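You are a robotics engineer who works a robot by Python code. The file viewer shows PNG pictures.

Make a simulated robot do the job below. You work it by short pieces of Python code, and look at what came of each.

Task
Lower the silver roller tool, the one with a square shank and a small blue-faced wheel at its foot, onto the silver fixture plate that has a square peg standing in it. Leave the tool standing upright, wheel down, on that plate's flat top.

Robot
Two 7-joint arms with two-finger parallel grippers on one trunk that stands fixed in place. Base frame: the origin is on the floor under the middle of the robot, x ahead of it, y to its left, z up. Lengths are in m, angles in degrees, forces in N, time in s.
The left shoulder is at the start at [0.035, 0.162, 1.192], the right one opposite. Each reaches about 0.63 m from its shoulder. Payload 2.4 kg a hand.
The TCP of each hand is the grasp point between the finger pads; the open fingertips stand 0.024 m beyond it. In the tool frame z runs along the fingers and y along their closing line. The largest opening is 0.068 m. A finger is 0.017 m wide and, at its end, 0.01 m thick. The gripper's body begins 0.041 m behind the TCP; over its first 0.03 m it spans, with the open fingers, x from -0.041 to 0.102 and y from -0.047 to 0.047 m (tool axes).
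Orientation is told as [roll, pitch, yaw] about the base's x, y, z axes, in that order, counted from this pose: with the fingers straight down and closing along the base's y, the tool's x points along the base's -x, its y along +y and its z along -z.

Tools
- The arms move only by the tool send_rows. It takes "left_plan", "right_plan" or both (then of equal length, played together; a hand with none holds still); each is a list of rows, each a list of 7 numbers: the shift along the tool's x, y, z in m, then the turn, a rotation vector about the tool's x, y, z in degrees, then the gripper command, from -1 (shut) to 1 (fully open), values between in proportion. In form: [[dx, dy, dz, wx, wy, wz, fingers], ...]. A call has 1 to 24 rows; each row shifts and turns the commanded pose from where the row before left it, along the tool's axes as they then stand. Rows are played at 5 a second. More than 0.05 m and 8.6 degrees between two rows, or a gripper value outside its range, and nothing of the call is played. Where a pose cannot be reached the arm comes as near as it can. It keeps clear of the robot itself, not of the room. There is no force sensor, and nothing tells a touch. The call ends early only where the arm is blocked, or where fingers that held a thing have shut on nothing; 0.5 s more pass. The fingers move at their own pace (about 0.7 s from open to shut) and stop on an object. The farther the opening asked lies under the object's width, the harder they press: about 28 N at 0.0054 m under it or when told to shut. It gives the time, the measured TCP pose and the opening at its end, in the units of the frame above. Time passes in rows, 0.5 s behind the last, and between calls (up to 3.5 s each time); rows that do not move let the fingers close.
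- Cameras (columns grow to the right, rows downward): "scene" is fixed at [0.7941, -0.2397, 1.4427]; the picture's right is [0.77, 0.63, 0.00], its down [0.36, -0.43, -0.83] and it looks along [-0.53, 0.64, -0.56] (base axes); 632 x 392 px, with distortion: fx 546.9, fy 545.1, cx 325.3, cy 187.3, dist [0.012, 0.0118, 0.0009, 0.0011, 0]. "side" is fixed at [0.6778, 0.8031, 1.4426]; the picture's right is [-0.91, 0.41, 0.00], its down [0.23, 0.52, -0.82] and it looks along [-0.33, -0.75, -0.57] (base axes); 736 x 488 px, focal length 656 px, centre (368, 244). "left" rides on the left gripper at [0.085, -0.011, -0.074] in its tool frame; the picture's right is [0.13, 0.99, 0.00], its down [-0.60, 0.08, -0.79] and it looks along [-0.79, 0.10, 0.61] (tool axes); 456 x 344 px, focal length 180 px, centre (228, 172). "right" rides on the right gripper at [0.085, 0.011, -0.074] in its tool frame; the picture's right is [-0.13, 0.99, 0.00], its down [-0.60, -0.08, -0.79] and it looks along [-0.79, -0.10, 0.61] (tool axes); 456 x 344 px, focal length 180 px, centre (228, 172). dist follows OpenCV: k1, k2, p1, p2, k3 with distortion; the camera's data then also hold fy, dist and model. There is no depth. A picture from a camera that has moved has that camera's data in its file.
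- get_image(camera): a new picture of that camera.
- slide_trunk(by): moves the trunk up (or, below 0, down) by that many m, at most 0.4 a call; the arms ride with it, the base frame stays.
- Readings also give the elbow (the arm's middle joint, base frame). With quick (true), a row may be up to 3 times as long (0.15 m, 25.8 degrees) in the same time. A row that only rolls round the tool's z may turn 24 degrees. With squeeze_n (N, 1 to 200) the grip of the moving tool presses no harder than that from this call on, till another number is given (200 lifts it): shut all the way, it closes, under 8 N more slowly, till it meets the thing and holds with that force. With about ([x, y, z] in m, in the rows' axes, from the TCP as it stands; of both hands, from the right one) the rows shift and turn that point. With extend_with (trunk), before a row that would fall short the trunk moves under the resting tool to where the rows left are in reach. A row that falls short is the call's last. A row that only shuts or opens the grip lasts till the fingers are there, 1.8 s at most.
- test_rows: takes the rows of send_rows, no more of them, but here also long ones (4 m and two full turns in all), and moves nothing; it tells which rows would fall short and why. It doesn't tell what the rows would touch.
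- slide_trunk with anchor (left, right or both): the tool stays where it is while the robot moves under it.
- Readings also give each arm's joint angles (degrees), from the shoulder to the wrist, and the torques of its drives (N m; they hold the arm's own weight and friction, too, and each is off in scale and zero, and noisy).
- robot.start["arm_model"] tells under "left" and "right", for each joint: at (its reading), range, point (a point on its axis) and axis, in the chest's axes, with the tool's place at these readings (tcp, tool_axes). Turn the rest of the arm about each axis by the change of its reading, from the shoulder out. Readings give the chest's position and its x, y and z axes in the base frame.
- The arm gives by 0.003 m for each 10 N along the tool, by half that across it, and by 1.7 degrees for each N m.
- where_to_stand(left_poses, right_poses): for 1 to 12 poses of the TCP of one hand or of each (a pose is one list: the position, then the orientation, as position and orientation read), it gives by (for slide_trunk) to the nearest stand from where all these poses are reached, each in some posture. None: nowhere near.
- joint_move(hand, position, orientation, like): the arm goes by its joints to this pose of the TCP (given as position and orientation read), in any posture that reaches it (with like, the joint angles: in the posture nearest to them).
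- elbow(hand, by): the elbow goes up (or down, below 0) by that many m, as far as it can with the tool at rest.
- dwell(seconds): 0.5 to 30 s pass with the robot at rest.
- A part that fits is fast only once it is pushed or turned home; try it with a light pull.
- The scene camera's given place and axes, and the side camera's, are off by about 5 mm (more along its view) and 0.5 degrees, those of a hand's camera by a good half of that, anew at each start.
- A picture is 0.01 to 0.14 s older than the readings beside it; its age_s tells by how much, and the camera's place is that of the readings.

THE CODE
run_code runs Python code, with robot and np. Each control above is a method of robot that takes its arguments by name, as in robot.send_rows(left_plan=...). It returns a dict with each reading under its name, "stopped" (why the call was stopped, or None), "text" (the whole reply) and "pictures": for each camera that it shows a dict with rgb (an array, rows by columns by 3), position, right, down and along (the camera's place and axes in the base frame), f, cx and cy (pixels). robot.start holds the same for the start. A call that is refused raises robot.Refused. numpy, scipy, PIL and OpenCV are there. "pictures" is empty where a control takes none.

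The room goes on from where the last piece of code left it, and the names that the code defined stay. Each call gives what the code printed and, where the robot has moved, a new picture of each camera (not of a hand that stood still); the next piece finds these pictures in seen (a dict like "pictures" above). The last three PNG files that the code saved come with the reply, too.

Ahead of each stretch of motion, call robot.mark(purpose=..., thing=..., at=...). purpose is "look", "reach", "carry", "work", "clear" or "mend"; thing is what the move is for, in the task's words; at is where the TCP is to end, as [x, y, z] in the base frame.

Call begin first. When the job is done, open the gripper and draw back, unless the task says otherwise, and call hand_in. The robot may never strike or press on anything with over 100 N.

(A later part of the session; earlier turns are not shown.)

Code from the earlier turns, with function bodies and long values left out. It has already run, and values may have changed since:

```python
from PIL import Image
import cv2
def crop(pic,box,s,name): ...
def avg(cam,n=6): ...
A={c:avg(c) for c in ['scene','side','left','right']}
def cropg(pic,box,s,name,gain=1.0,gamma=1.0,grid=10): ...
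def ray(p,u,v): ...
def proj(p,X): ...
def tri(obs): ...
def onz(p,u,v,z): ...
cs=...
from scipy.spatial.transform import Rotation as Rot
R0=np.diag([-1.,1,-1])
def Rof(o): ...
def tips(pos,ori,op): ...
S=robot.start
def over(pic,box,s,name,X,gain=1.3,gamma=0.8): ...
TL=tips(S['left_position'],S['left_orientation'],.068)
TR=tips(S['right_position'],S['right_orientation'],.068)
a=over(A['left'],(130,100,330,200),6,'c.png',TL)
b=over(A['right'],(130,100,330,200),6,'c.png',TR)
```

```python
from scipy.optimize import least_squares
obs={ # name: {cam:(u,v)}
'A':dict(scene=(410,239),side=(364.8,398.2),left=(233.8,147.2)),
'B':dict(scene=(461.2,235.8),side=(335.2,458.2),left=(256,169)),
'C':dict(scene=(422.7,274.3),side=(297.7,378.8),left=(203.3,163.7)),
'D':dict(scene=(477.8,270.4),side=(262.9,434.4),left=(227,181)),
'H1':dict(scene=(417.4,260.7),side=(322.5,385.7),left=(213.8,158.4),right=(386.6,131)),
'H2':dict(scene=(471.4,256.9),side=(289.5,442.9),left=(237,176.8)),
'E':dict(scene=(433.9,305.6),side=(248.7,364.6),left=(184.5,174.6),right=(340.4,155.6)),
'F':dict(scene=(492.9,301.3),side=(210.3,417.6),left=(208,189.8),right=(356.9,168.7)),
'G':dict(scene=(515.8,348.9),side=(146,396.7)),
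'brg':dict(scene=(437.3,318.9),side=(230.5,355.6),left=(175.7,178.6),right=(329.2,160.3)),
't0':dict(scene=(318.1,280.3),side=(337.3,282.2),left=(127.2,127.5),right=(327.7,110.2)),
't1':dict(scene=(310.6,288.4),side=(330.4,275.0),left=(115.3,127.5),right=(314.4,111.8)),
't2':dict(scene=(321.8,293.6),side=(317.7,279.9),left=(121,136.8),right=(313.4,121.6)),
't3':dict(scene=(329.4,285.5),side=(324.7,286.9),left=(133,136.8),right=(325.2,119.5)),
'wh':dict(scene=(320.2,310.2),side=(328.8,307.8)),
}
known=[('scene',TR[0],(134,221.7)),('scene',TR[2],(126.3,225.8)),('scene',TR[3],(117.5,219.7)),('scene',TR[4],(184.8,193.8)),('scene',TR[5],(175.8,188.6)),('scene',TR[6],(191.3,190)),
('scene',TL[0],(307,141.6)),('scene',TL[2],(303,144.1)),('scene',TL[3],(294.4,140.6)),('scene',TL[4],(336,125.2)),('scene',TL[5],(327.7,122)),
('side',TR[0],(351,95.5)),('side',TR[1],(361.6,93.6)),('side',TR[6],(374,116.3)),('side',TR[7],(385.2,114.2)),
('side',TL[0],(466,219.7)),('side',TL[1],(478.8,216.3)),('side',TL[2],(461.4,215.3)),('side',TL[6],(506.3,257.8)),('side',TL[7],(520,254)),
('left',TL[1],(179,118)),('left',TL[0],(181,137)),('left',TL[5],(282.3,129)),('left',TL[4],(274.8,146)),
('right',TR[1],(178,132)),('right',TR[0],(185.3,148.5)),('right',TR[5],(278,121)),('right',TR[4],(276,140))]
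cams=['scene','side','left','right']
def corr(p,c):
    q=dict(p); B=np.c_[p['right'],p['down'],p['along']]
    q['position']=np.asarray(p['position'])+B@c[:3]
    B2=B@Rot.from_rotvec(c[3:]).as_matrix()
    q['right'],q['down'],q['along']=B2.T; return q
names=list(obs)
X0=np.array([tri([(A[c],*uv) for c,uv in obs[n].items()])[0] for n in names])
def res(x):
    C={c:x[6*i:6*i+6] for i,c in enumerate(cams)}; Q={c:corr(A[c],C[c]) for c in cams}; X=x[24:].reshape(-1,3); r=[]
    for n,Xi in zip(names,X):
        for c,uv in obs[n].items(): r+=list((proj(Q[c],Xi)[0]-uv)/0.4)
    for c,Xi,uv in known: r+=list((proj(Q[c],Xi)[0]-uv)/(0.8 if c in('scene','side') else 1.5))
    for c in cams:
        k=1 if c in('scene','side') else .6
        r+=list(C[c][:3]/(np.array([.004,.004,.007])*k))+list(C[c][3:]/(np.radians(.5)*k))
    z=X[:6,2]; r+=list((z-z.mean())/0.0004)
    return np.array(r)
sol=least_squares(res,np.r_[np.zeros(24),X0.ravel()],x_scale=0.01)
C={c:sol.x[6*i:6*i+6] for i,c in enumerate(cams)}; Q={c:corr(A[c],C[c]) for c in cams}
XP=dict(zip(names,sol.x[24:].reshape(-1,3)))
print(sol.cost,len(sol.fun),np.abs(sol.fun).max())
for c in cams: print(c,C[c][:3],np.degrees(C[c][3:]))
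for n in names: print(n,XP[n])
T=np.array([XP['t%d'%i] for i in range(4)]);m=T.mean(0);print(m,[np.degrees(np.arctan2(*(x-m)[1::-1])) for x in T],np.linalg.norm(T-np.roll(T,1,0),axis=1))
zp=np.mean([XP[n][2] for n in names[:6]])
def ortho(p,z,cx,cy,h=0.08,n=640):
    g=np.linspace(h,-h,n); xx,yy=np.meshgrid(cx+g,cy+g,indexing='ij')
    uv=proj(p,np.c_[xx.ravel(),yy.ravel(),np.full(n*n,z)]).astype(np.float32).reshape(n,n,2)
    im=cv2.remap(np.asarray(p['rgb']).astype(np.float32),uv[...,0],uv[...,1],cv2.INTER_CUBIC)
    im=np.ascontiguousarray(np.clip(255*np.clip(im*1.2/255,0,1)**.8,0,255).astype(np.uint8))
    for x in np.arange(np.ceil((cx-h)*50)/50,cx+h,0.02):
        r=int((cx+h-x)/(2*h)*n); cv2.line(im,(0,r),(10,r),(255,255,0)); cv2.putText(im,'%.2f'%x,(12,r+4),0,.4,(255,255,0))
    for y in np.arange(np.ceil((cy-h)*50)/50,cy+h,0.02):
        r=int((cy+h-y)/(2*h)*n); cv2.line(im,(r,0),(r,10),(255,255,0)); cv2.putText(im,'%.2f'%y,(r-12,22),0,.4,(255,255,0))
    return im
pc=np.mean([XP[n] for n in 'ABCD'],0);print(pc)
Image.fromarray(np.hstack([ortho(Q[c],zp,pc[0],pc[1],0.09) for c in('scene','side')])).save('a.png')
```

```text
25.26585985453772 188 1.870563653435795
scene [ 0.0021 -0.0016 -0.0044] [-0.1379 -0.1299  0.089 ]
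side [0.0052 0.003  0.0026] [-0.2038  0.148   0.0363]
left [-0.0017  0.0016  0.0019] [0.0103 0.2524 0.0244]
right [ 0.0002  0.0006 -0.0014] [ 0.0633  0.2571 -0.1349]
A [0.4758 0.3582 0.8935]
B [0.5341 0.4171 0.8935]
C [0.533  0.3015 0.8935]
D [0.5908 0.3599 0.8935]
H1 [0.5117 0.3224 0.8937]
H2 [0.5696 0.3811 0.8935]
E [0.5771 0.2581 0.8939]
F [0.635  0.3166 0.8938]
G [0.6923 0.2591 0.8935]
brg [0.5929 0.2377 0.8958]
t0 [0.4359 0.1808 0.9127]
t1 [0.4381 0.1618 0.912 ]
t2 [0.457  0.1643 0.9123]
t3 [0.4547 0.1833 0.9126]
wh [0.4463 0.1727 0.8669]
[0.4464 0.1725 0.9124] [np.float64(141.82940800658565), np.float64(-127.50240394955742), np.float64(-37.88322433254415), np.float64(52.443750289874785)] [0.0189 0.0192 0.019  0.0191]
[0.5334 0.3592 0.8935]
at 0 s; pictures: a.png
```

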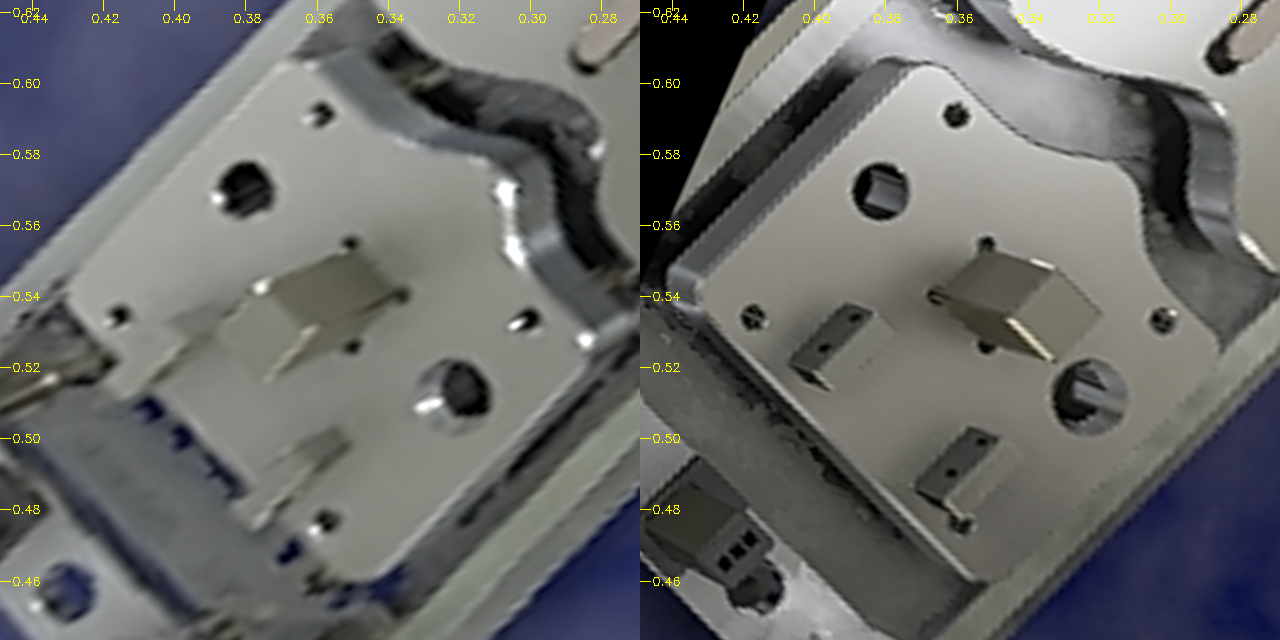

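```python
tc=np.array([0.4464,0.1725])
def circ(c,r,z,n=24): a=np.linspace(0,2*np.pi,n,endpoint=False); return np.c_[c[0]+r*np.cos(a),c[1]+r*np.sin(a),np.full(n,z)]
def dots(pic,box,s,Xs,gain=1.5,gamma=0.6):
    im=cropg(pic,box,s,'/tmp/t.png',gain,gamma)
    for X,col in zip(Xs,[(255,0,0),(0,255,0),(0,255,255),(255,255,0),(255,0,255)]):
        for u,v in proj(pic,X): cv2.circle(im,(int((u-box[0]+.5)*s),int((v-box[1]+.5)*s)),1,col,-1)
    return im
def sq(c,w,yaw,z):
    a=np.radians(yaw+45+90*np.arange(5));P=np.c_[c[0]+w/2**.5*np.cos(a),c[1]+w/2**.5*np.sin(a),np.full(5,z)]
    return np.vstack([np.linspace(P[i],P[i+1],6) for i in range(4)])
M=[circ(tc,.011,.867),circ(tc,.011,.860),sq(tc,.0195,7.3,.9124),sq(tc,.0195,7.3,.880)]
Image.fromarray(np.vstack([np.hstack([dots(Q['scene'],(300,275,340,325),12,M),dots(Q['side'],(308,271,348,321),12,M)]),np.hstack([dots(Q['left'],(110,92,150,142),12,M),dots(Q['right'],(295,78,335,128),12,M)])])).save('a.png')
for pit in (0,-15,-25,-35,-45):
  for nm,pl in (('nose',[0.559,0.329,0.94,0,pit,20]),('back',[0.507,0.384,0.94,0,pit,25])):
    r=robot.where_to_stand(left_poses=[[0.4464,0.1725,0.905,0,pit,7.3],pl])
    print(pit,nm,r['text'])
print(tri([(Q['scene'],445.6,248),(Q['side'],306,398.7)]), tri([(Q['scene'],405.7,202),(Q['side'],413,391)]))
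```

```text
0 nose by: None
0 back by: None
-15 nose by: None
-15 back by: None
-25 nose by: None
-25 back by: -0.2
-35 nose by: -0.2
-35 back by: -0.2
-45 nose by: -0.2
-45 back by: -0.2
(array([0.5399, 0.3513, 0.9147]), [0.0001, 0.0001]) (array([0.4393, 0.3977, 0.9275]), [0.0004, 0.0004])
at 0 s; pictures: scene, side, t.png, a.png
```

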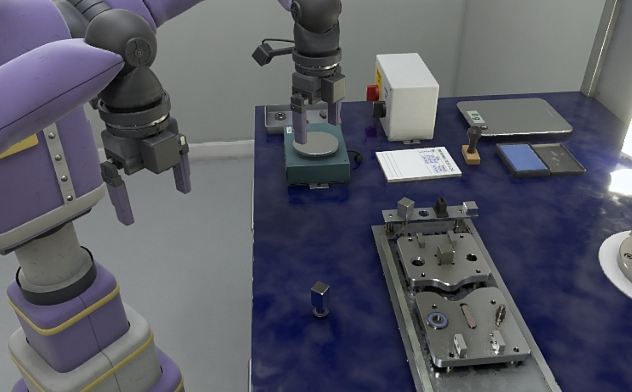

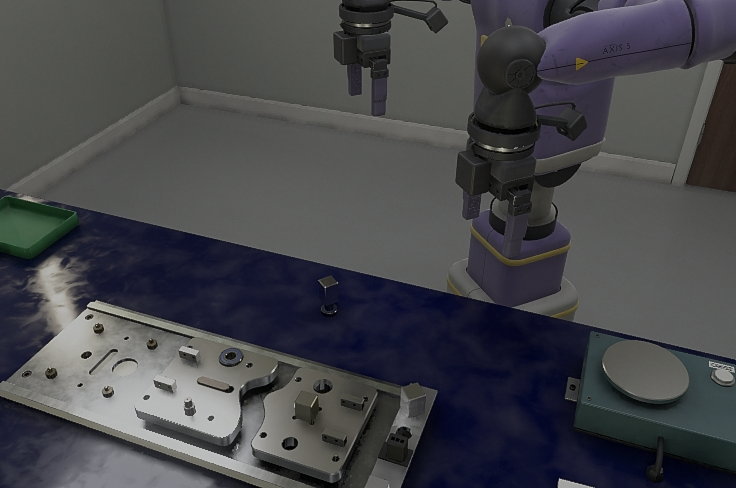

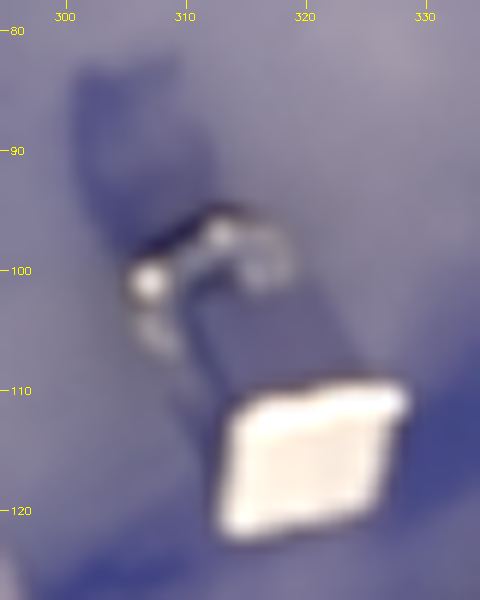

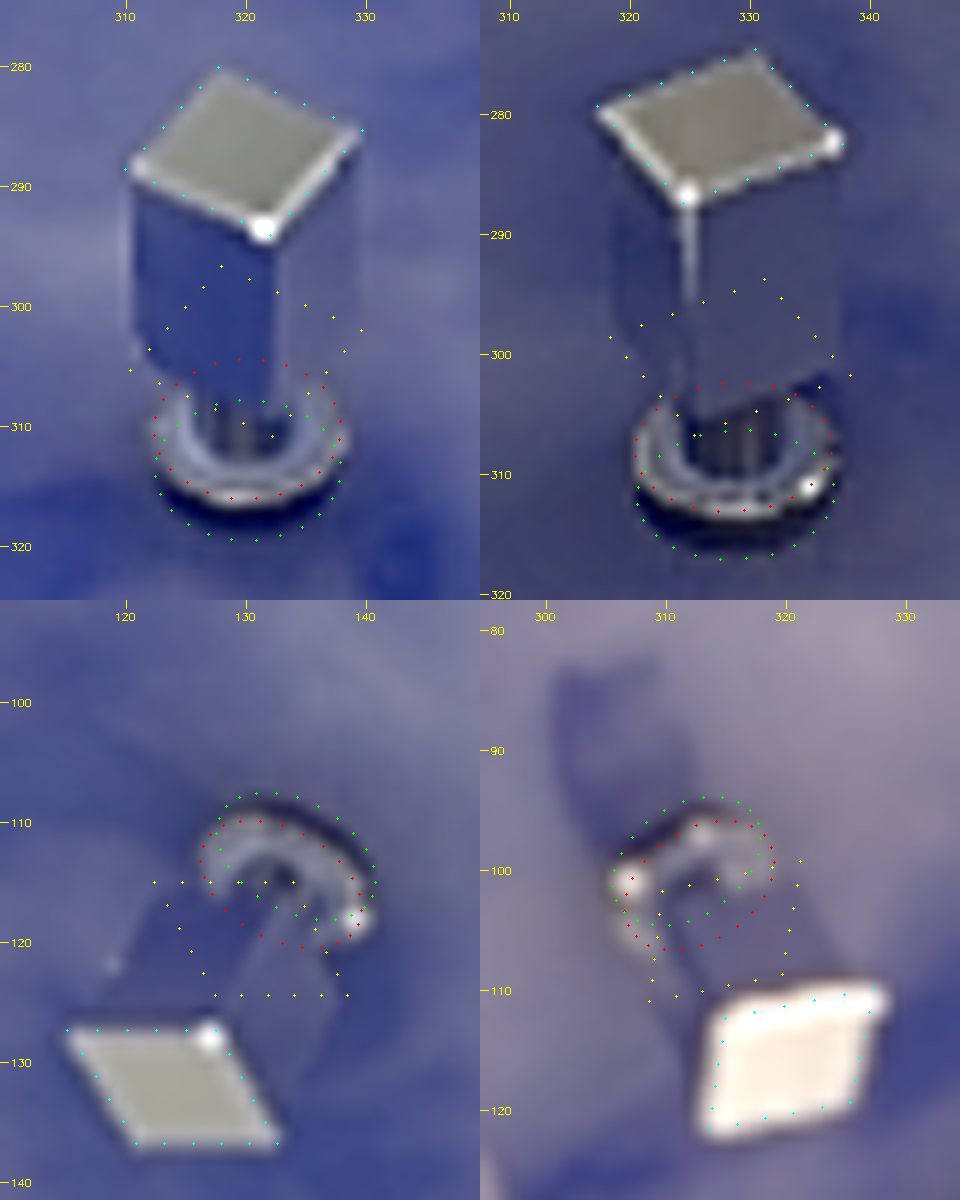

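```python
AM=S['arm_model']['left']
def fk(q,ch=None):
    R=np.eye(3);t=np.zeros(3);pts=[]
    for i in range(7):
        p=np.array(AM['point'][i]);a=np.array(AM['axis'][i]);a/=np.linalg.norm(a)
        pts.append(R@p+t)
        Ri=Rot.from_rotvec(a*np.radians(q[i]-AM['at'][i])).as_matrix()
        t=R@(p-Ri@p)+t;R=R@Ri
    cp,cR=ch
    return cp+cR@(R@np.array(AM['tcp'])+t),cR@R@np.array(AM['tool_axes']).T,[cp+cR@p for p in pts]
ch0=(np.array(S['chest position']),np.array(S['chest axes']).T)
p,R,pts=fk(AM['at'],ch0);print(p,R,np.array(pts))
rg=np.array(AM['range'])
def ik(pos,R,ch,q0):
    def f(q):
        p,Rr,_=fk(q,ch);return np.r_[(p-pos)*1000,np.degrees(Rot.from_matrix(Rr@R.T).as_rotvec())*3,(q-q0)*0.005]
    s=least_squares(f,np.clip(q0,rg[:,0]+1,rg[:,1]-1),bounds=(rg[:,0],rg[:,1]));return s.x,np.linalg.norm(s.fun[:6])
for dz in (0,-0.06,-0.1,-0.15):
  for pit in (-25,-35,-45):
    ch=(ch0[0]+[0,0,dz],ch0[1]);out=[]
    for pos,yaw in (([0.4464,0.1725,0.905],7.3),([0.559,0.329,0.94],20),([0.559,0.329,0.98],20),([0.507,0.384,0.94],25)):
        q,e=ik(np.array(pos),Rof([0,pit,yaw]),ch,np.array(AM['at']));out.append((round(q[3]),round(e,1)))
    print(dz,pit,out)
print('edge',[onz(Q['scene'],*uv,0.861) for uv in((252,390),(255,107))],[onz(Q['side'],*uv,0.861) for uv in((0,189),(580,325))])
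for pit in (-25,-35,-45):
  print(pit,robot.where_to_stand(left_poses=[[0.4464,0.1725,0.905,0,pit,7.3]])['text'],robot.where_to_stand(left_poses=[[0.559,0.329,0.94,0,pit,20]])['text'])
```

```text
[0.3097 0.3246 1.0717] [[-1.     -0.0016  0.0049]
 [-0.0015  1.      0.0016]
 [-0.0049  0.0016 -1.    ]] [[0.0342 0.1016 1.1935]
 [0.0342 0.1627 1.1935]
 [0.0452 0.2297 1.2169]
 [0.0966 0.3825 1.269 ]
 [0.1718 0.3793 1.2642]
 [0.309  0.3243 1.2377]
 [0.3092 0.3244 1.1828]]
0 -25 [(98, np.float64(37.8)), (65, np.float64(70.2)), (60, np.float64(51.5)), (63, np.float64(40.1))]
0 -35 [(103, np.float64(38.0)), (69, np.float64(62.3)), (63, np.float64(40.7)), (68, np.float64(31.8))]
0 -45 [(107, np.float64(43.3)), (72, np.float64(58.9)), (68, np.float64(34.6)), (73, np.float64(29.4))]
-0.06 -25 [(95, np.float64(1.7)), (56, np.float64(43.9)), (50, np.float64(32.9)), (51, np.float64(12.9))]
-0.06 -35 [(102, np.float64(0.0)), (60, np.float64(31.7)), (53, np.float64(18.0)), (56, np.float64(0.0))]
-0.06 -45 [(107, np.float64(2.3)), (65, np.float64(23.9)), (58, np.float64(6.6)), (68, np.float64(0.0))]
-0.1 -25 [(97, np.float64(0.0)), (50, np.float64(32.9)), (43, np.float64(27.1)), (41, np.float64(2.4))]
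-0.1 -35 [(105, np.float64(0.0)), (53, np.float64(18.0)), (46, np.float64(10.1)), (58, np.float64(0.0))]
-0.1 -45 [(111, np.float64(0.0)), (58, np.float64(6.6)), (54, np.float64(0.0)), (70, np.float64(0.0))]
-0.15 -25 [(98, np.float64(0.0)), (42, np.float64(26.4)), (37, np.float64(26.5)), (35, np.float64(0.0))]
-0.15 -35 [(106, np.float64(0.0)), (45, np.float64(9.0)), (39, np.float64(7.9)), (58, np.float64(0.0))]
-0.15 -45 [(113, np.float64(0.0)), (54, np.float64(0.0)), (52, np.float64(0.0)), (71, np.float64(0.0))]
edge [array([0.4619, 0.0231, 0.861 ]), array([-0.1041,  0.5842,  0.861 ])] [array([ 0.8519, -0.3642,  0.861 ]), array([0.1568, 0.3322, 0.861 ])]
-25 by: 0.0 by: None
-35 by: 0.0 by: -0.2
-45 by: 0.0 by: -0.2
at 0 s; pictures: scene, side
```

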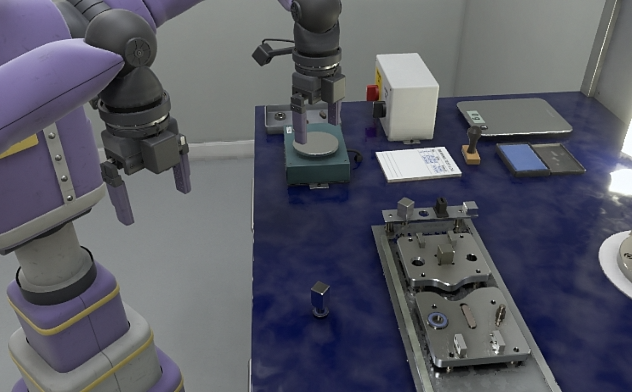

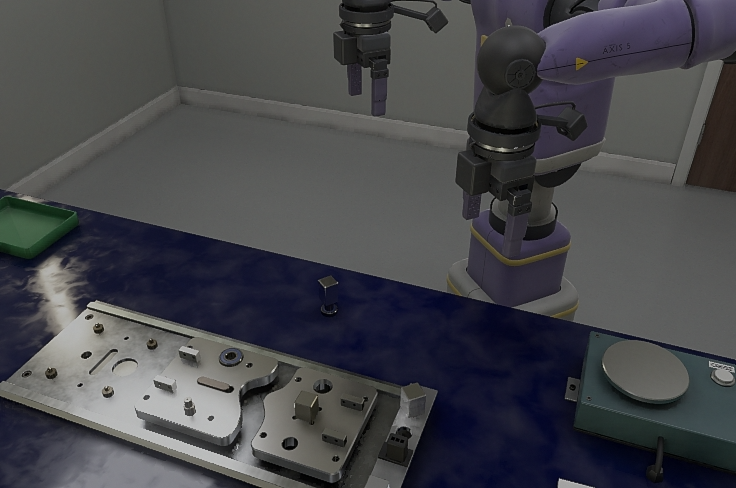

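```python
rng=np.random.default_rng(0)
seeds=[np.array(AM['at']),np.array([60,40,-30,70,0,30,0.]),np.array([80,40,-70,70,90,-70,20.]),np.array([80,40,70,70,-90,70,20.]),np.array([60,40,70,70,90,-70,20.])]
for dz in (-0.12,):
  for pit in (-35,-45):
    ch=(ch0[0]+[0,0,dz],ch0[1])
    for pos,yaw in (([0.4464,0.1725,0.905],7.3),([0.559,0.329,0.94],20)):
        for s in seeds:
            q,e=ik(np.array(pos),Rof([0,pit,yaw]),ch,s);print(dz,pit,pos,q.round(),round(e,1),fk(q,ch)[2][3])
def rows_to(p0,R0_,way):
    rows=[];p,R=np.array(p0,float),R0_
    for P,Rn,g in way:
        rows.append(list(map(float,np.r_[R.T@(np.array(P)-p),np.degrees(Rot.from_matrix(R.T@Rn).as_rotvec()),g])));p,R=np.array(P,float),Rn
    return rows
for pit in (-35,-40,-45):
  d=np.array([0,0,0.12])
  way=[(np.array(p)+d,Rof([0,pit,y]),0) for p,y in (([0.41,0.168,0.955],7.3),([0.4464,0.1725,0.905],7.3),([0.46,0.19,0.975],8),([0.559,0.329,0.975],20),([0.559,0.329,0.937],20))]
  print(pit,robot.test_rows(left_plan=rows_to(S['left_position'],Rof(S['left_orientation']),way))['text'])
```

```text
-0.12 -35 [0.4464, 0.1725, 0.905] [-60. 139.  46. 106.  63. -50.  85.] 0.0 [0.2162 0.3038 1.1433]
-0.12 -35 [0.4464, 0.1725, 0.905] [ 52.  37. -40. 106.  34. -94.  47.] 0.0 [0.1969 0.2945 0.9548]
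-0.12 -35 [0.4464, 0.1725, 0.905] [ 75.  49. -73. 106.  48. -79.  64.] 0.0 [0.2042 0.3257 1.0238]
-0.12 -35 [0.4464, 0.1725, 0.905] [  35.    5.    9.  106. -164.  102.  172.] 53.6 [0.1816 0.1885 0.885 ]
-0.12 -35 [0.4464, 0.1725, 0.905] [  42.   23.  -21.  106.   19. -102.   31.] 0.0 [0.1923 0.2472 0.9129]
-0.12 -35 [0.559, 0.329, 0.94] [-66. 147.  35.  50. 114. -38.  32.] 13.3 [0.2372 0.2805 1.1266]
-0.12 -35 [0.559, 0.329, 0.94] [ 78.  24. -22.  34.  22. -72.  11.] 0.0 [0.2554 0.2506 1.0376]
-0.12 -35 [0.559, 0.329, 0.94] [ 91.  33. -81.  34.  69. -60.  24.] 0.0 [0.2486 0.2719 1.0688]
-0.12 -35 [0.559, 0.329, 0.94] [  93.   20.   -9.    2. -164.   57.  172.] 23.2 [0.2608 0.2406 1.0965]
-0.12 -35 [0.559, 0.329, 0.94] [ 77.  20.  -9.  34.  11. -73.   7.] 0.0 [0.258  0.2422 1.0343]
-0.12 -45 [0.4464, 0.1725, 0.905] [-66. 135.  51. 112.  43. -56.  97.] 0.0 [0.212  0.3173 1.1225]
-0.12 -45 [0.4464, 0.1725, 0.905] [ 42.  35. -33. 112.  20. -89.  45.] 0.0 [0.1775 0.2875 0.9258]
-0.12 -45 [0.4464, 0.1725, 0.905] [ 68.  50. -70. 112.  34. -77.  68.] 0.0 [0.1923 0.3315 1.0069]
-0.12 -45 [0.4464, 0.1725, 0.905] [  28.    4.   10.  112. -164.   91.  172.] 49.5 [0.1577 0.1827 0.8679]
-0.12 -45 [0.4464, 0.1725, 0.905] [ 34.  22. -19. 112.  10. -94.  29.] 0.0 [0.171  0.2428 0.8924]
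-0.12 -45 [0.559, 0.329, 0.94] [-66. 147.  33.  54.  99. -29.  48.] 0.3 [0.237  0.2812 1.1259]
-0.12 -45 [0.559, 0.329, 0.94] [ 67.  30. -25.  54.  23. -68.  20.] 0.0 [0.2347 0.273  0.999 ]
-0.12 -45 [0.559, 0.329, 0.94] [ 85.  42. -77.  54.  54. -55.  39.] 0.0 [0.227  0.3051 1.0519]
-0.12 -45 [0.559, 0.329, 0.94] [  67.   22.    3.   46. -164.   67.  172.] 34.1 [0.2442 0.254  0.9994]
-0.12 -45 [0.559, 0.329, 0.94] [ 64.  22.  -6.  54.   9. -71.  11.] 0.0 [0.2415 0.2493 0.9871]
-35 left hand would fall short: row 4, 5 (row 4: joint 1, 2 at its end (1 is at the shoulder); short by 0.01 m and 1.0 degrees; another posture of the arm reaches the last pose; with extend_with the robot looks for a place from which the rows are in reach)
-40 left hand would fall short: row 5 (row 5: joint 1, 2 at its end (1 is at the shoulder); short by 0.01 m and 0.0 degrees; another posture of the arm reaches the last pose; with extend_with the robot looks for a place from which the rows are in reach)
-45 every row is in reach
at 0 s; pictures: scene, side
```

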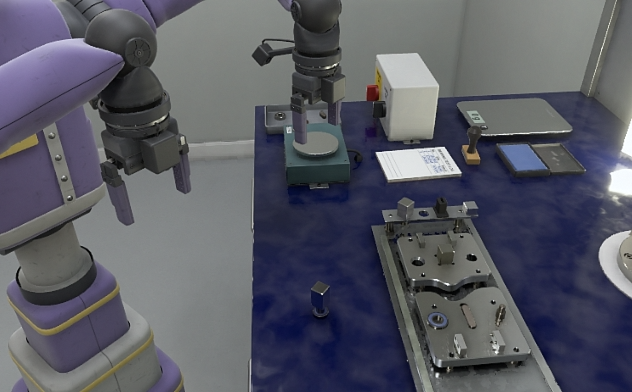

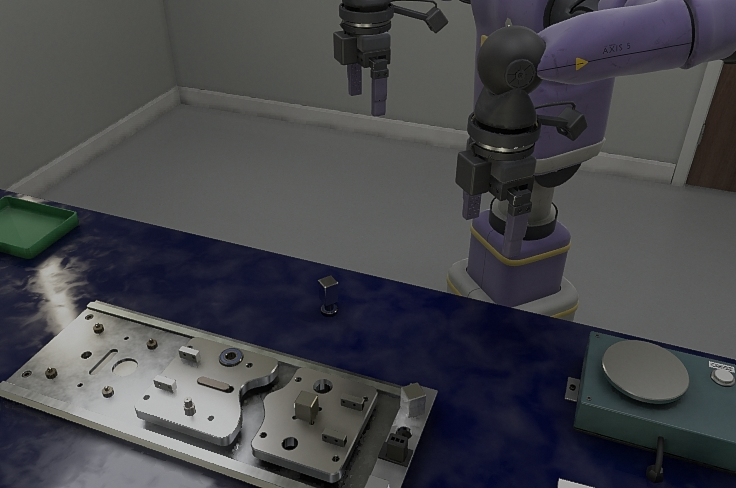

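```python
for dz,pit,yw in ((0.13,-42,20),(0.14,-40,20),(0.15,-40,20),(0.14,-40,10),(0.14,-40,30),(0.17,-38,20)):
  d=np.array([0,0,dz])
  way=[(np.array(p)+d,Rof([0,pit,y]),0) for p,y in (([0.41,0.168,0.945],7.3),([0.4464,0.1725,0.905],7.3),([0.46,0.19,0.975],8),([0.56,0.329,0.965],yw),([0.56,0.329,0.935],yw))]
  print(dz,pit,yw,robot.test_rows(left_plan=rows_to(S['left_position'],Rof(S['left_orientation']),way))['text'])
q0=np.array(AM['at'])
for s in ([75,49,-73,106,48,-79,64],[100,55,-100,106,60,-65,70]):
    q,e=ik(np.array([0.41,0.168,1.065]),Rof([0,-38,7.3]),ch0,np.array(s,float));print(q.round(),e)
    print(np.array([fk(q0+(q-q0)*t,ch0)[0] for t in np.linspace(0,1,7)]))
# camera housing of left hand, seen from the scene and side cameras
Rl=Rof(S['left_orientation']);pl=np.array(S['left_position'])
G=np.array([pl+Rl@np.array([x,y,z]) for y in(-0.011,) for x,z in ((0.085,-0.074),(0.102,-0.041),(0.102,-0.071),(0.085,-0.055))])
a=over(Q['scene'],(235,25,355,145),6,'a.png',G)
b=over(Q['side'],(480,85,600,205),6,'a.png',G,2.0)
Image.fromarray(np.hstack([a,b])).save('a.png')
```

```text
0.13 -42 20 every row is in reach
0.14 -40 20 every row is in reach
0.15 -40 20 every row is in reach
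0.14 -40 10 every row is in reach
0.14 -40 30 left hand would fall short: row 4, 5 (row 4: joint 1, 2 at its end (1 is at the shoulder); short by 0.005 m and 1.0 degrees; another posture of the arm reaches the last pose; with extend_with the robot looks for a place from which the rows are in reach)
0.17 -38 20 every row is in reach
[ 78.  54. -71. 120.  49. -87.  70.] 0.00020066835587979713
[[0.3097 0.3246 1.0717]
 [0.2943 0.3559 1.0542]
 [0.2945 0.3556 1.0284]
 [0.314  0.3284 1.0086]
 [0.3469 0.2822 1.0065]
 [0.3823 0.226  1.0263]
 [0.41   0.168  1.065 ]]
[ 103.   55. -100.  120.   56.  -75.   79.] 0.0003073082184354562
[[0.3097 0.3246 1.0717]
 [0.294  0.3564 1.0522]
 [0.2972 0.3489 1.0231]
 [0.3215 0.3107 1.0038]
 [0.3555 0.2569 1.0058]
 [0.3866 0.2043 1.0283]
 [0.41   0.168  1.065 ]]
at 0 s; pictures: scene, side, a.png
```

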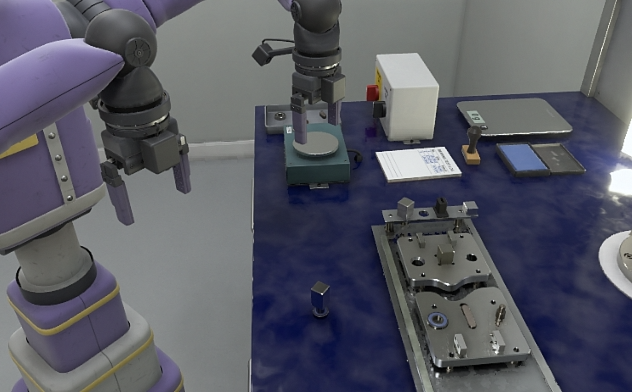

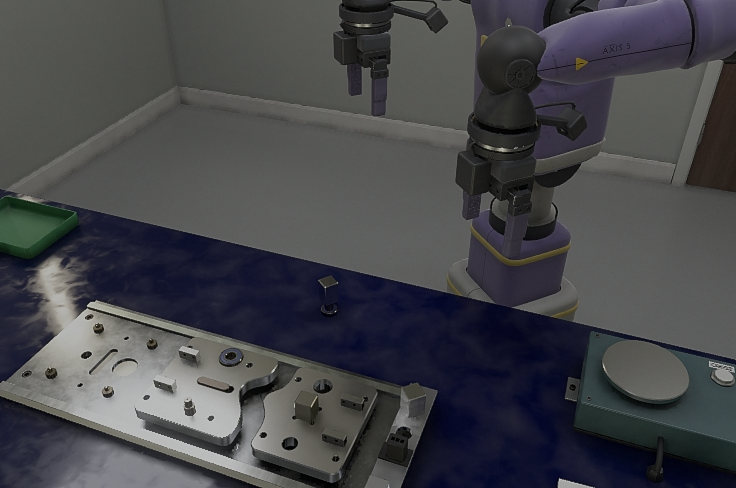

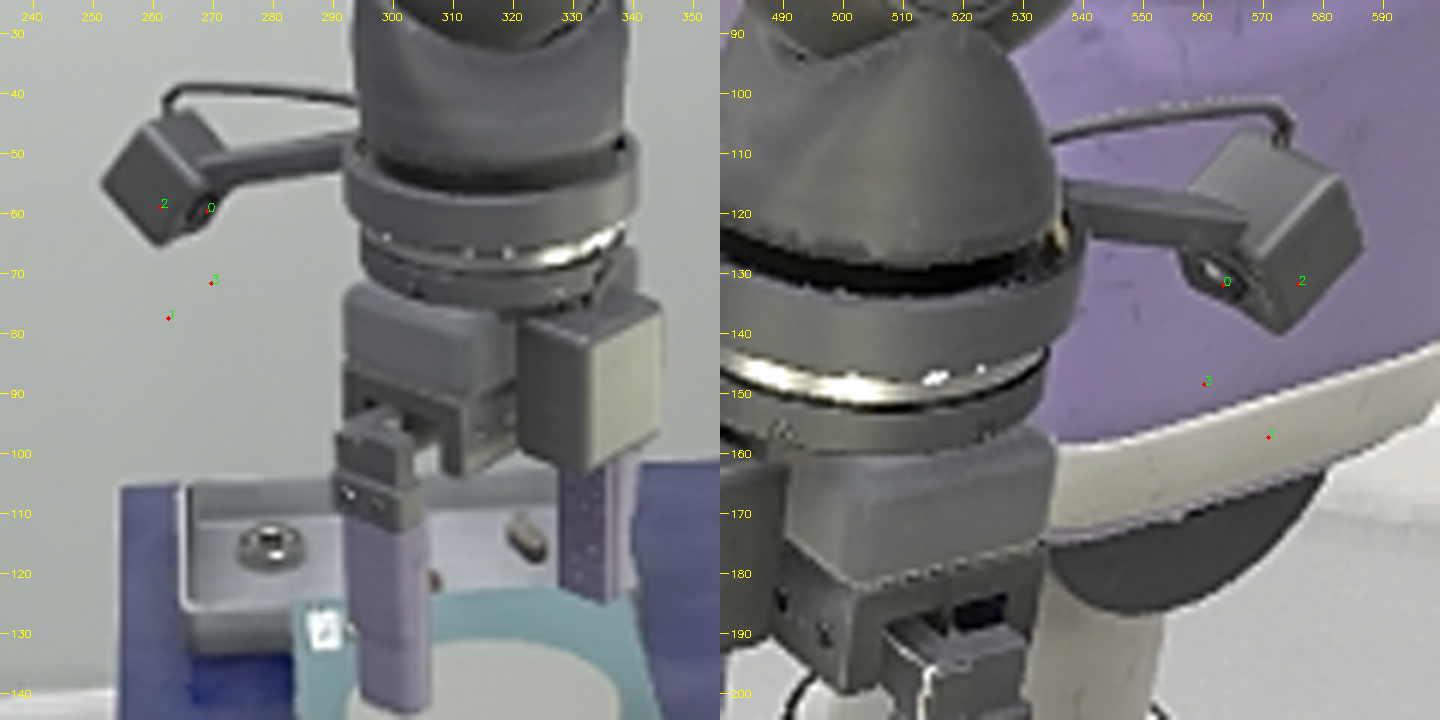

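```python
robot.mark(purpose='reach',thing='silver roller tool',at=[0.4464,0.1725,0.903])
r=robot.slide_trunk(by=-0.14);print(r['text'])
for pit,yw in ((-35,15),(-38,15),(-42,15)):
  way=[(np.array(p),Rof([0,pit,y]),0) for p,y in (([0.40,0.1665,0.9285],7.3),([0.4464,0.1725,0.903],7.3),([0.46,0.19,0.965],8),([0.561,0.328,0.965],yw),([0.561,0.328,0.932],yw))]
  print(pit,yw,robot.test_rows(left_plan=rows_to(r['left_position'],Rof(r['left_orientation']),way))['text'])
```

```text
t: 2.3
left_position: [0.3147, 0.3264, 0.9288]
left_orientation: [-0.1, -0.1, 0.0]
left_opening: 0.068
left_joint angles: [-6.5, 108.5, 12.3, 110.0, 105.8, -81.2, 23.2]
left_joint torques: [4.62, 6.77, 4.54, -1.27, 0.0, 0.12, -0.02]
left_elbow: [0.0969, 0.3883, 1.1235]
right_position: [0.3261, 0.0254, 0.9647]
right_orientation: [-0.1, 0.1, 0.1]
right_opening: 0.0679
right_joint angles: [100.5, 12.0, -73.7, 100.1, -84.5, 106.1, -90.9]
right_joint torques: [6.46, 0.08, 3.47, -0.9, -0.14, -0.11, -0.08]
right_elbow: [0.2941, -0.188, 1.0705]
trunk travel left (down, up): [-0.266, 0.584]
chest position: [0.0382, 0.0018, 1.0532]
chest axes: [[0.9901, -0.0003, -0.1406], [0.0, 1.0, -0.0021], [0.1406, 0.002, 0.9901]]
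-35 15 every row is in reach
-38 15 every row is in reach
-42 15 every row is in reach
at 2 s; pictures: scene, right, left, side
```

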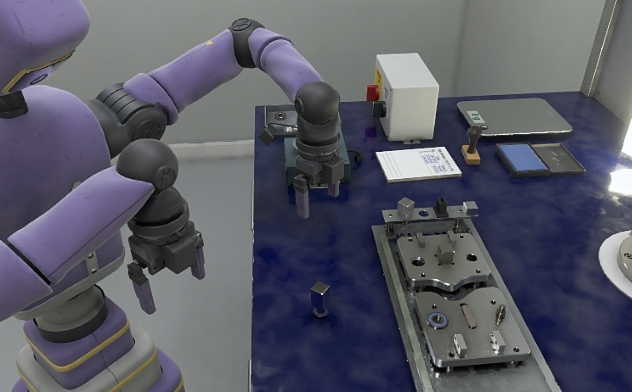

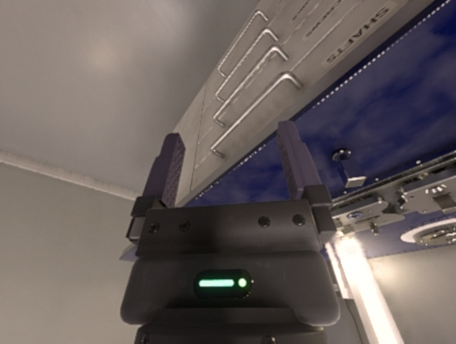

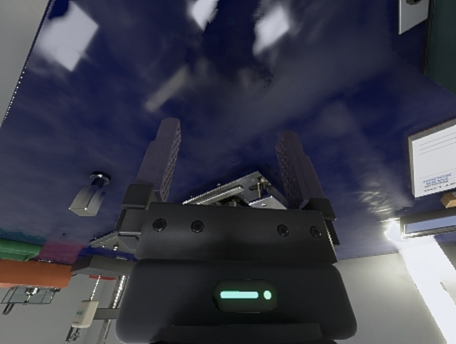

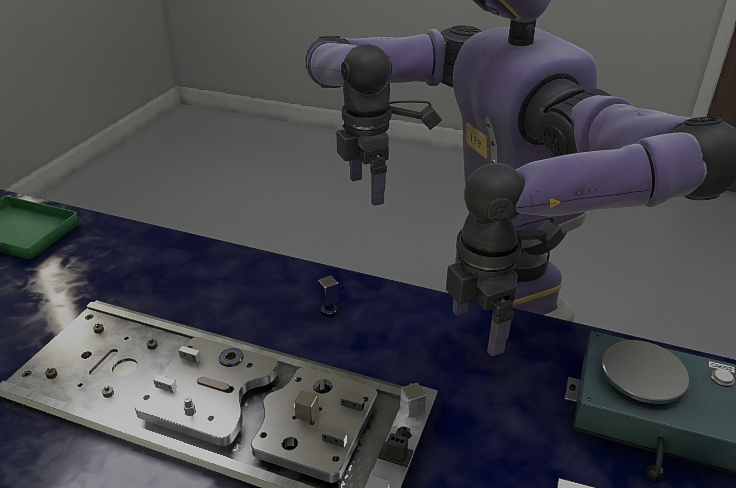

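```python
from scipy.spatial.transform import Slerp
seen1={k:dict(v) for k,v in seen.items()}; r1=r
def ease(n): t=np.arange(1,n+1)/n; return 0.5*t+0.5*(3*t*t-2*t**3)
def line(p0,Ra,p1,Rb,g0,g1,n):
    sl=Slerp([0,1],Rot.from_matrix([Ra,Rb]));p0=np.array(p0);p1=np.array(p1)
    return [(p0+(p1-p0)*s,sl(min(s,1)).as_matrix(),g0+(g1-g0)*s) for s in ease(n)]
def gop(w): return w/0.034-1
Rg=Rof([0,-38,7.3]); pre=np.array([0.408,0.1676,0.930])
p0=r['left_position'];Ra=Rof(r['left_orientation'])
rows=rows_to(p0,Ra,line(p0,Ra,pre,Rg,1,gop(0.046),8))
t=robot.test_rows(left_plan=rows)['text'];print(t)
if 'every row' in t:
    r=robot.send_rows(left_plan=rows);print(r['text']);cmd=(pre,Rg)
```

```text
every row is in reach
t: 5.1
left_position: [0.4075, 0.1663, 0.9295]
left_orientation: [-0.1, -38.1, 7.4]
left_opening: 0.0459
left_joint angles: [-36.4, 135.5, 38.3, 128.6, 61.5, -56.0, 97.5]
left_joint torques: [7.18, 2.85, 3.86, -1.38, -0.37, 0.01, -0.02]
left_elbow: [0.1951, 0.3181, 1.1677]
right_position: [0.3256, 0.0261, 0.9631]
right_orientation: [-0.1, 0.1, 0.0]
right_opening: 0.0679
right_joint angles: [100.4, 11.8, -73.9, 100.0, -84.6, 106.0, -90.8]
right_joint torques: [6.71, 0.36, 3.68, -0.43, -0.04, -0.08, -0.1]
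right_elbow: [0.2941, -0.188, 1.0705]
left joints allow a turn about the tool's z of: [270.0, -80.0]
trunk travel left (down, up): [-0.266, 0.584]
chest position: [0.0389, 0.0024, 1.0527]
chest axes: [[0.99, -0.0002, -0.1409], [0.0, 1.0, -0.0012], [0.1409, 0.0012, 0.99]]
at 5 s; pictures: scene, left, side
```

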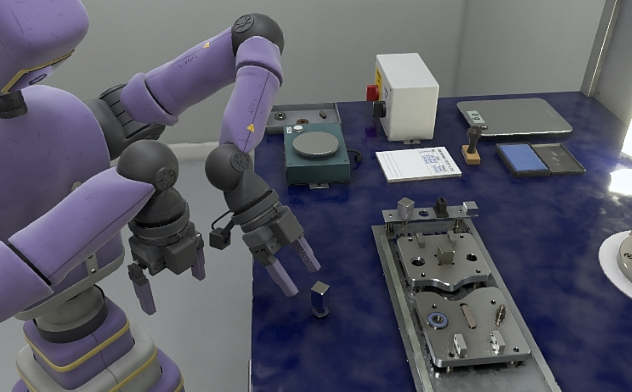

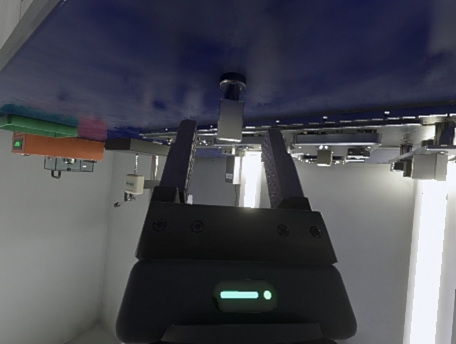

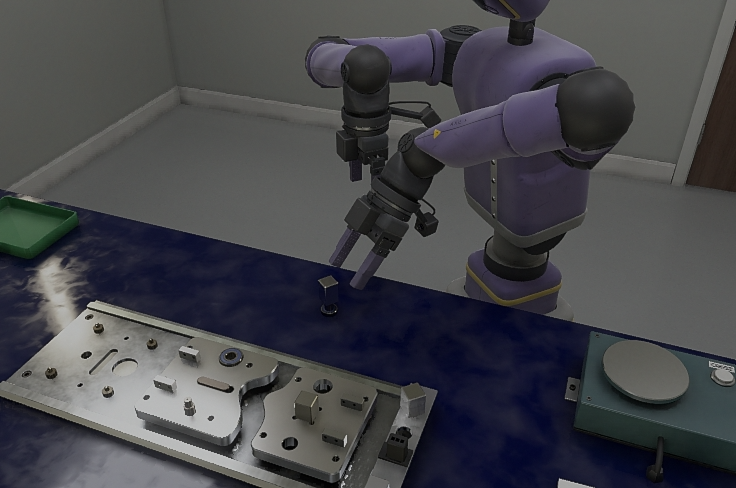

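```python
B={c:corr(avg(c,4),C[c]) for c in cams}; r2=r
TL2=tips(r['left_position'],r['left_orientation'],r['left_opening'])
M=[circ(tc,.011,.867),circ(tc,.011,.8615),sq(tc,.0195,7.3,.9124),sq(tc,.0195,7.3,.882),TL2]
def dots(pic,box,s,Xs,gain=1.5,gamma=0.6):
    im=cropg(pic,box,s,'a.png',gain,gamma)
    for X,col in zip(Xs,[(255,0,0),(0,255,0),(0,255,255),(255,255,0),(255,0,255)]):
        for u,v in proj(pic,X): cv2.circle(im,(int((u-box[0]+.5)*s),int((v-box[1]+.5)*s)),2,col,-1)
    return im
i1=dots(B['left'],(170,55,295,160),9,M)
i2=np.hstack([dots(B['scene'],(275,245,345,325),9,M),dots(B['side'],(308,245,378,325),9,M)])
i3=dots(B['right'],(315,135,385,200),12,M)
for i,n in zip((i1,i2,i3),'abc'): Image.fromarray(i).save(n+'.png')
```

```text
at 5 s; pictures: a.png, b.png, c.png
```

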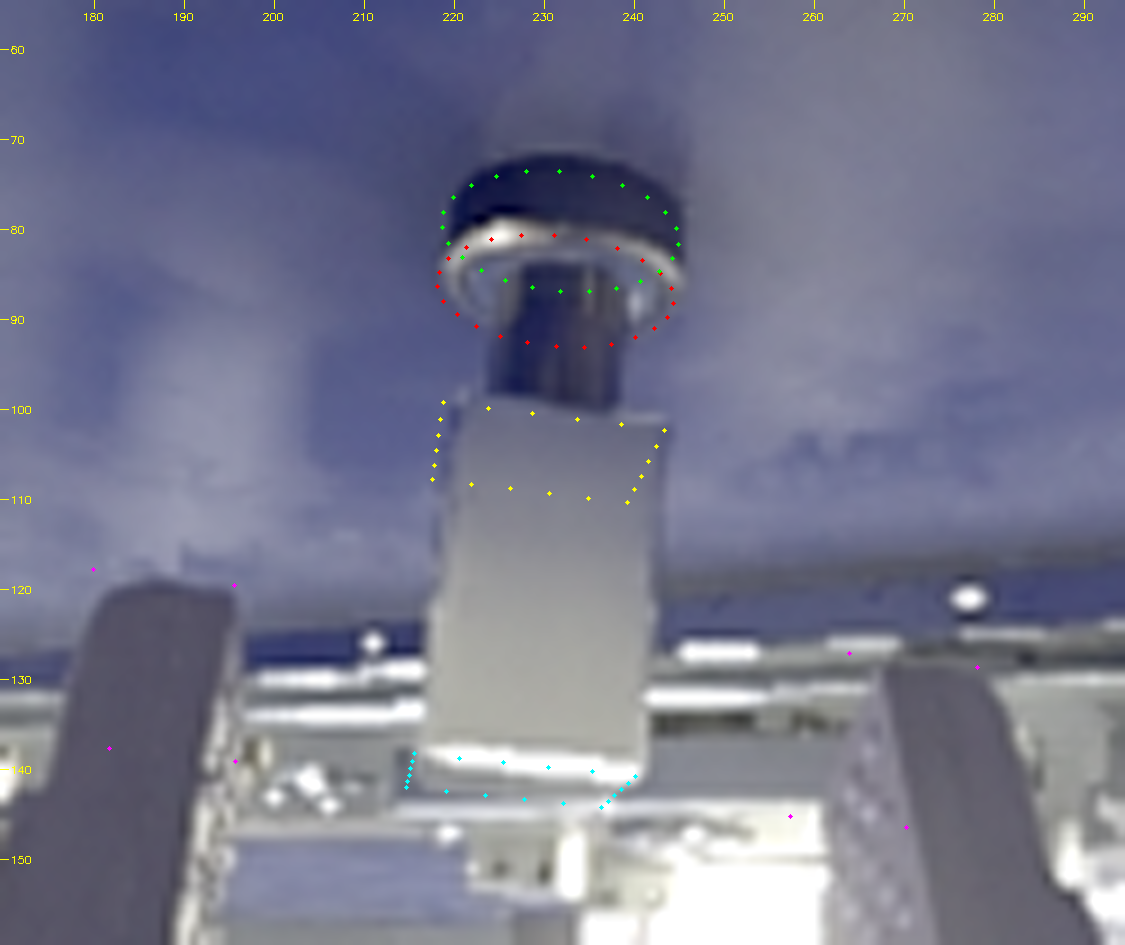

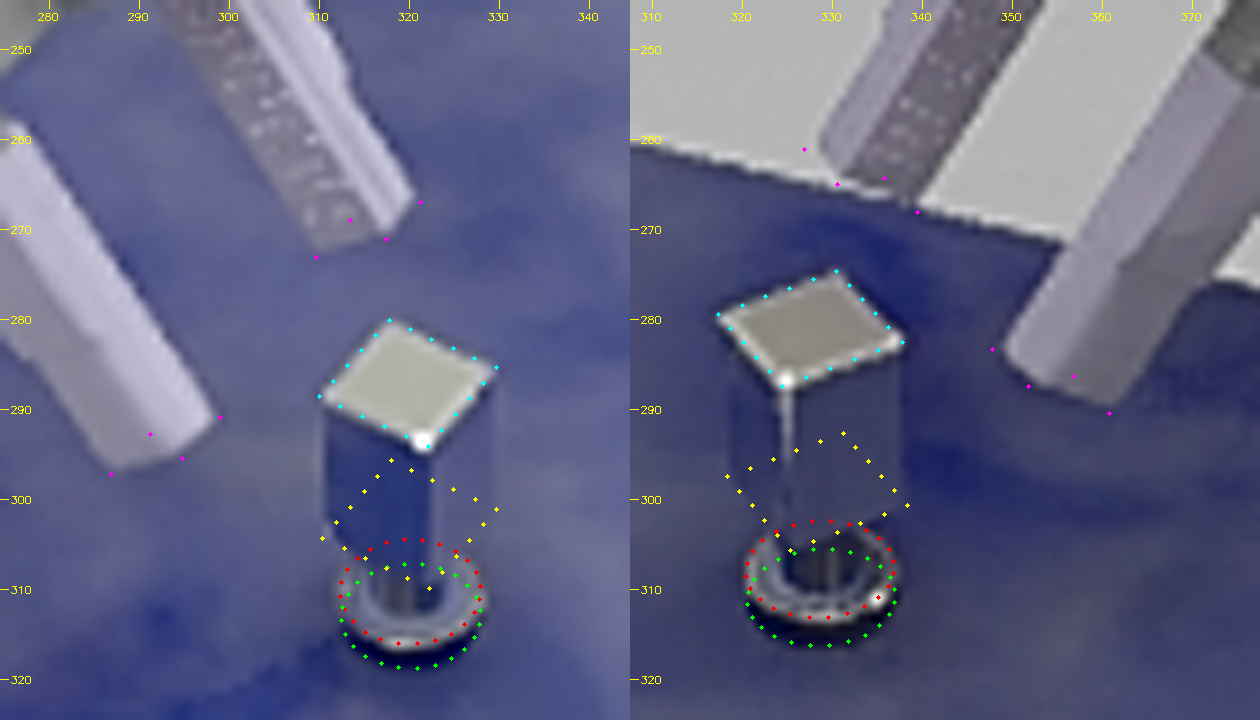

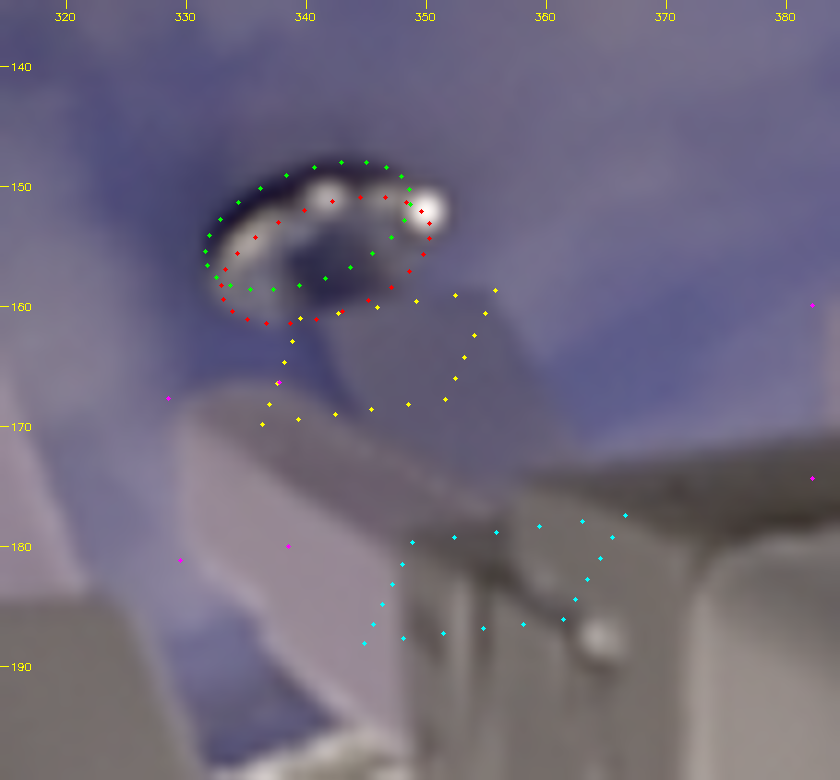

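```python
gp=np.array([0.4464,0.1724,0.9025])
robot.mark(purpose='reach',thing='silver roller tool',at=gp.tolist())
p0=r['left_position']
rows=rows_to(p0,Rg,line(p0,Rg,gp,Rg,gop(0.046),gop(0.036),4))+[[0,0,0,0,0,0,gop(0.030)],[0,0,0,0,0,0,-1]]
r=robot.send_rows(left_plan=rows);print(r['text']);r3=r
D={c:corr(avg(c,3),C[c]) for c in ('scene','side','left')}
M=[circ(tc,.011,.867),circ(tc,.011,.8602),sq(tc,.0195,7.3,.9124),sq(tc,.0195,7.3,.882),tips(r['left_position'],r['left_orientation'],r['left_opening'])]
i1=dots(D['left'],(170,65,295,190),8,M)
i2=np.hstack([dots(D['scene'],(280,255,350,330),9,M),dots(D['side'],(298,250,368,325),9,M)])
for i,n in zip((i1,i2),'ab'): Image.fromarray(i).save(n+'.png')
```

```text
t: 7.2
left_position: [0.4461, 0.1738, 0.9032]
left_orientation: [0.0, -37.6, 7.4]
left_opening: 0.0189
left_joint angles: [-45.6, 137.9, 39.5, 116.9, 59.3, -51.0, 93.7]
left_joint torques: [8.07, 2.48, 3.98, -1.34, -0.39, 0.03, 0.03]
left_elbow: [0.2188, 0.3093, 1.1464]
right_position: [0.3257, 0.0262, 0.963]
right_orientation: [-0.1, 0.1, 0.1]
right_opening: 0.0679
right_joint angles: [100.4, 11.8, -73.8, 100.0, -84.6, 106.1, -90.7]
right_joint torques: [6.54, 0.9, 3.88, -0.78, 0.01, -0.02, -0.07]
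right_elbow: [0.2941, -0.188, 1.0705]
left joints allow a turn about the tool's z of: [270.0, -90.0]
trunk travel left (down, up): [-0.266, 0.584]
chest position: [0.0392, 0.0024, 1.0524]
chest axes: [[0.99, -0.0002, -0.1413], [0.0, 1.0, -0.0013], [0.1413, 0.0012, 0.99]]
at 7 s; pictures: scene, left, side, a.png, b.png
```

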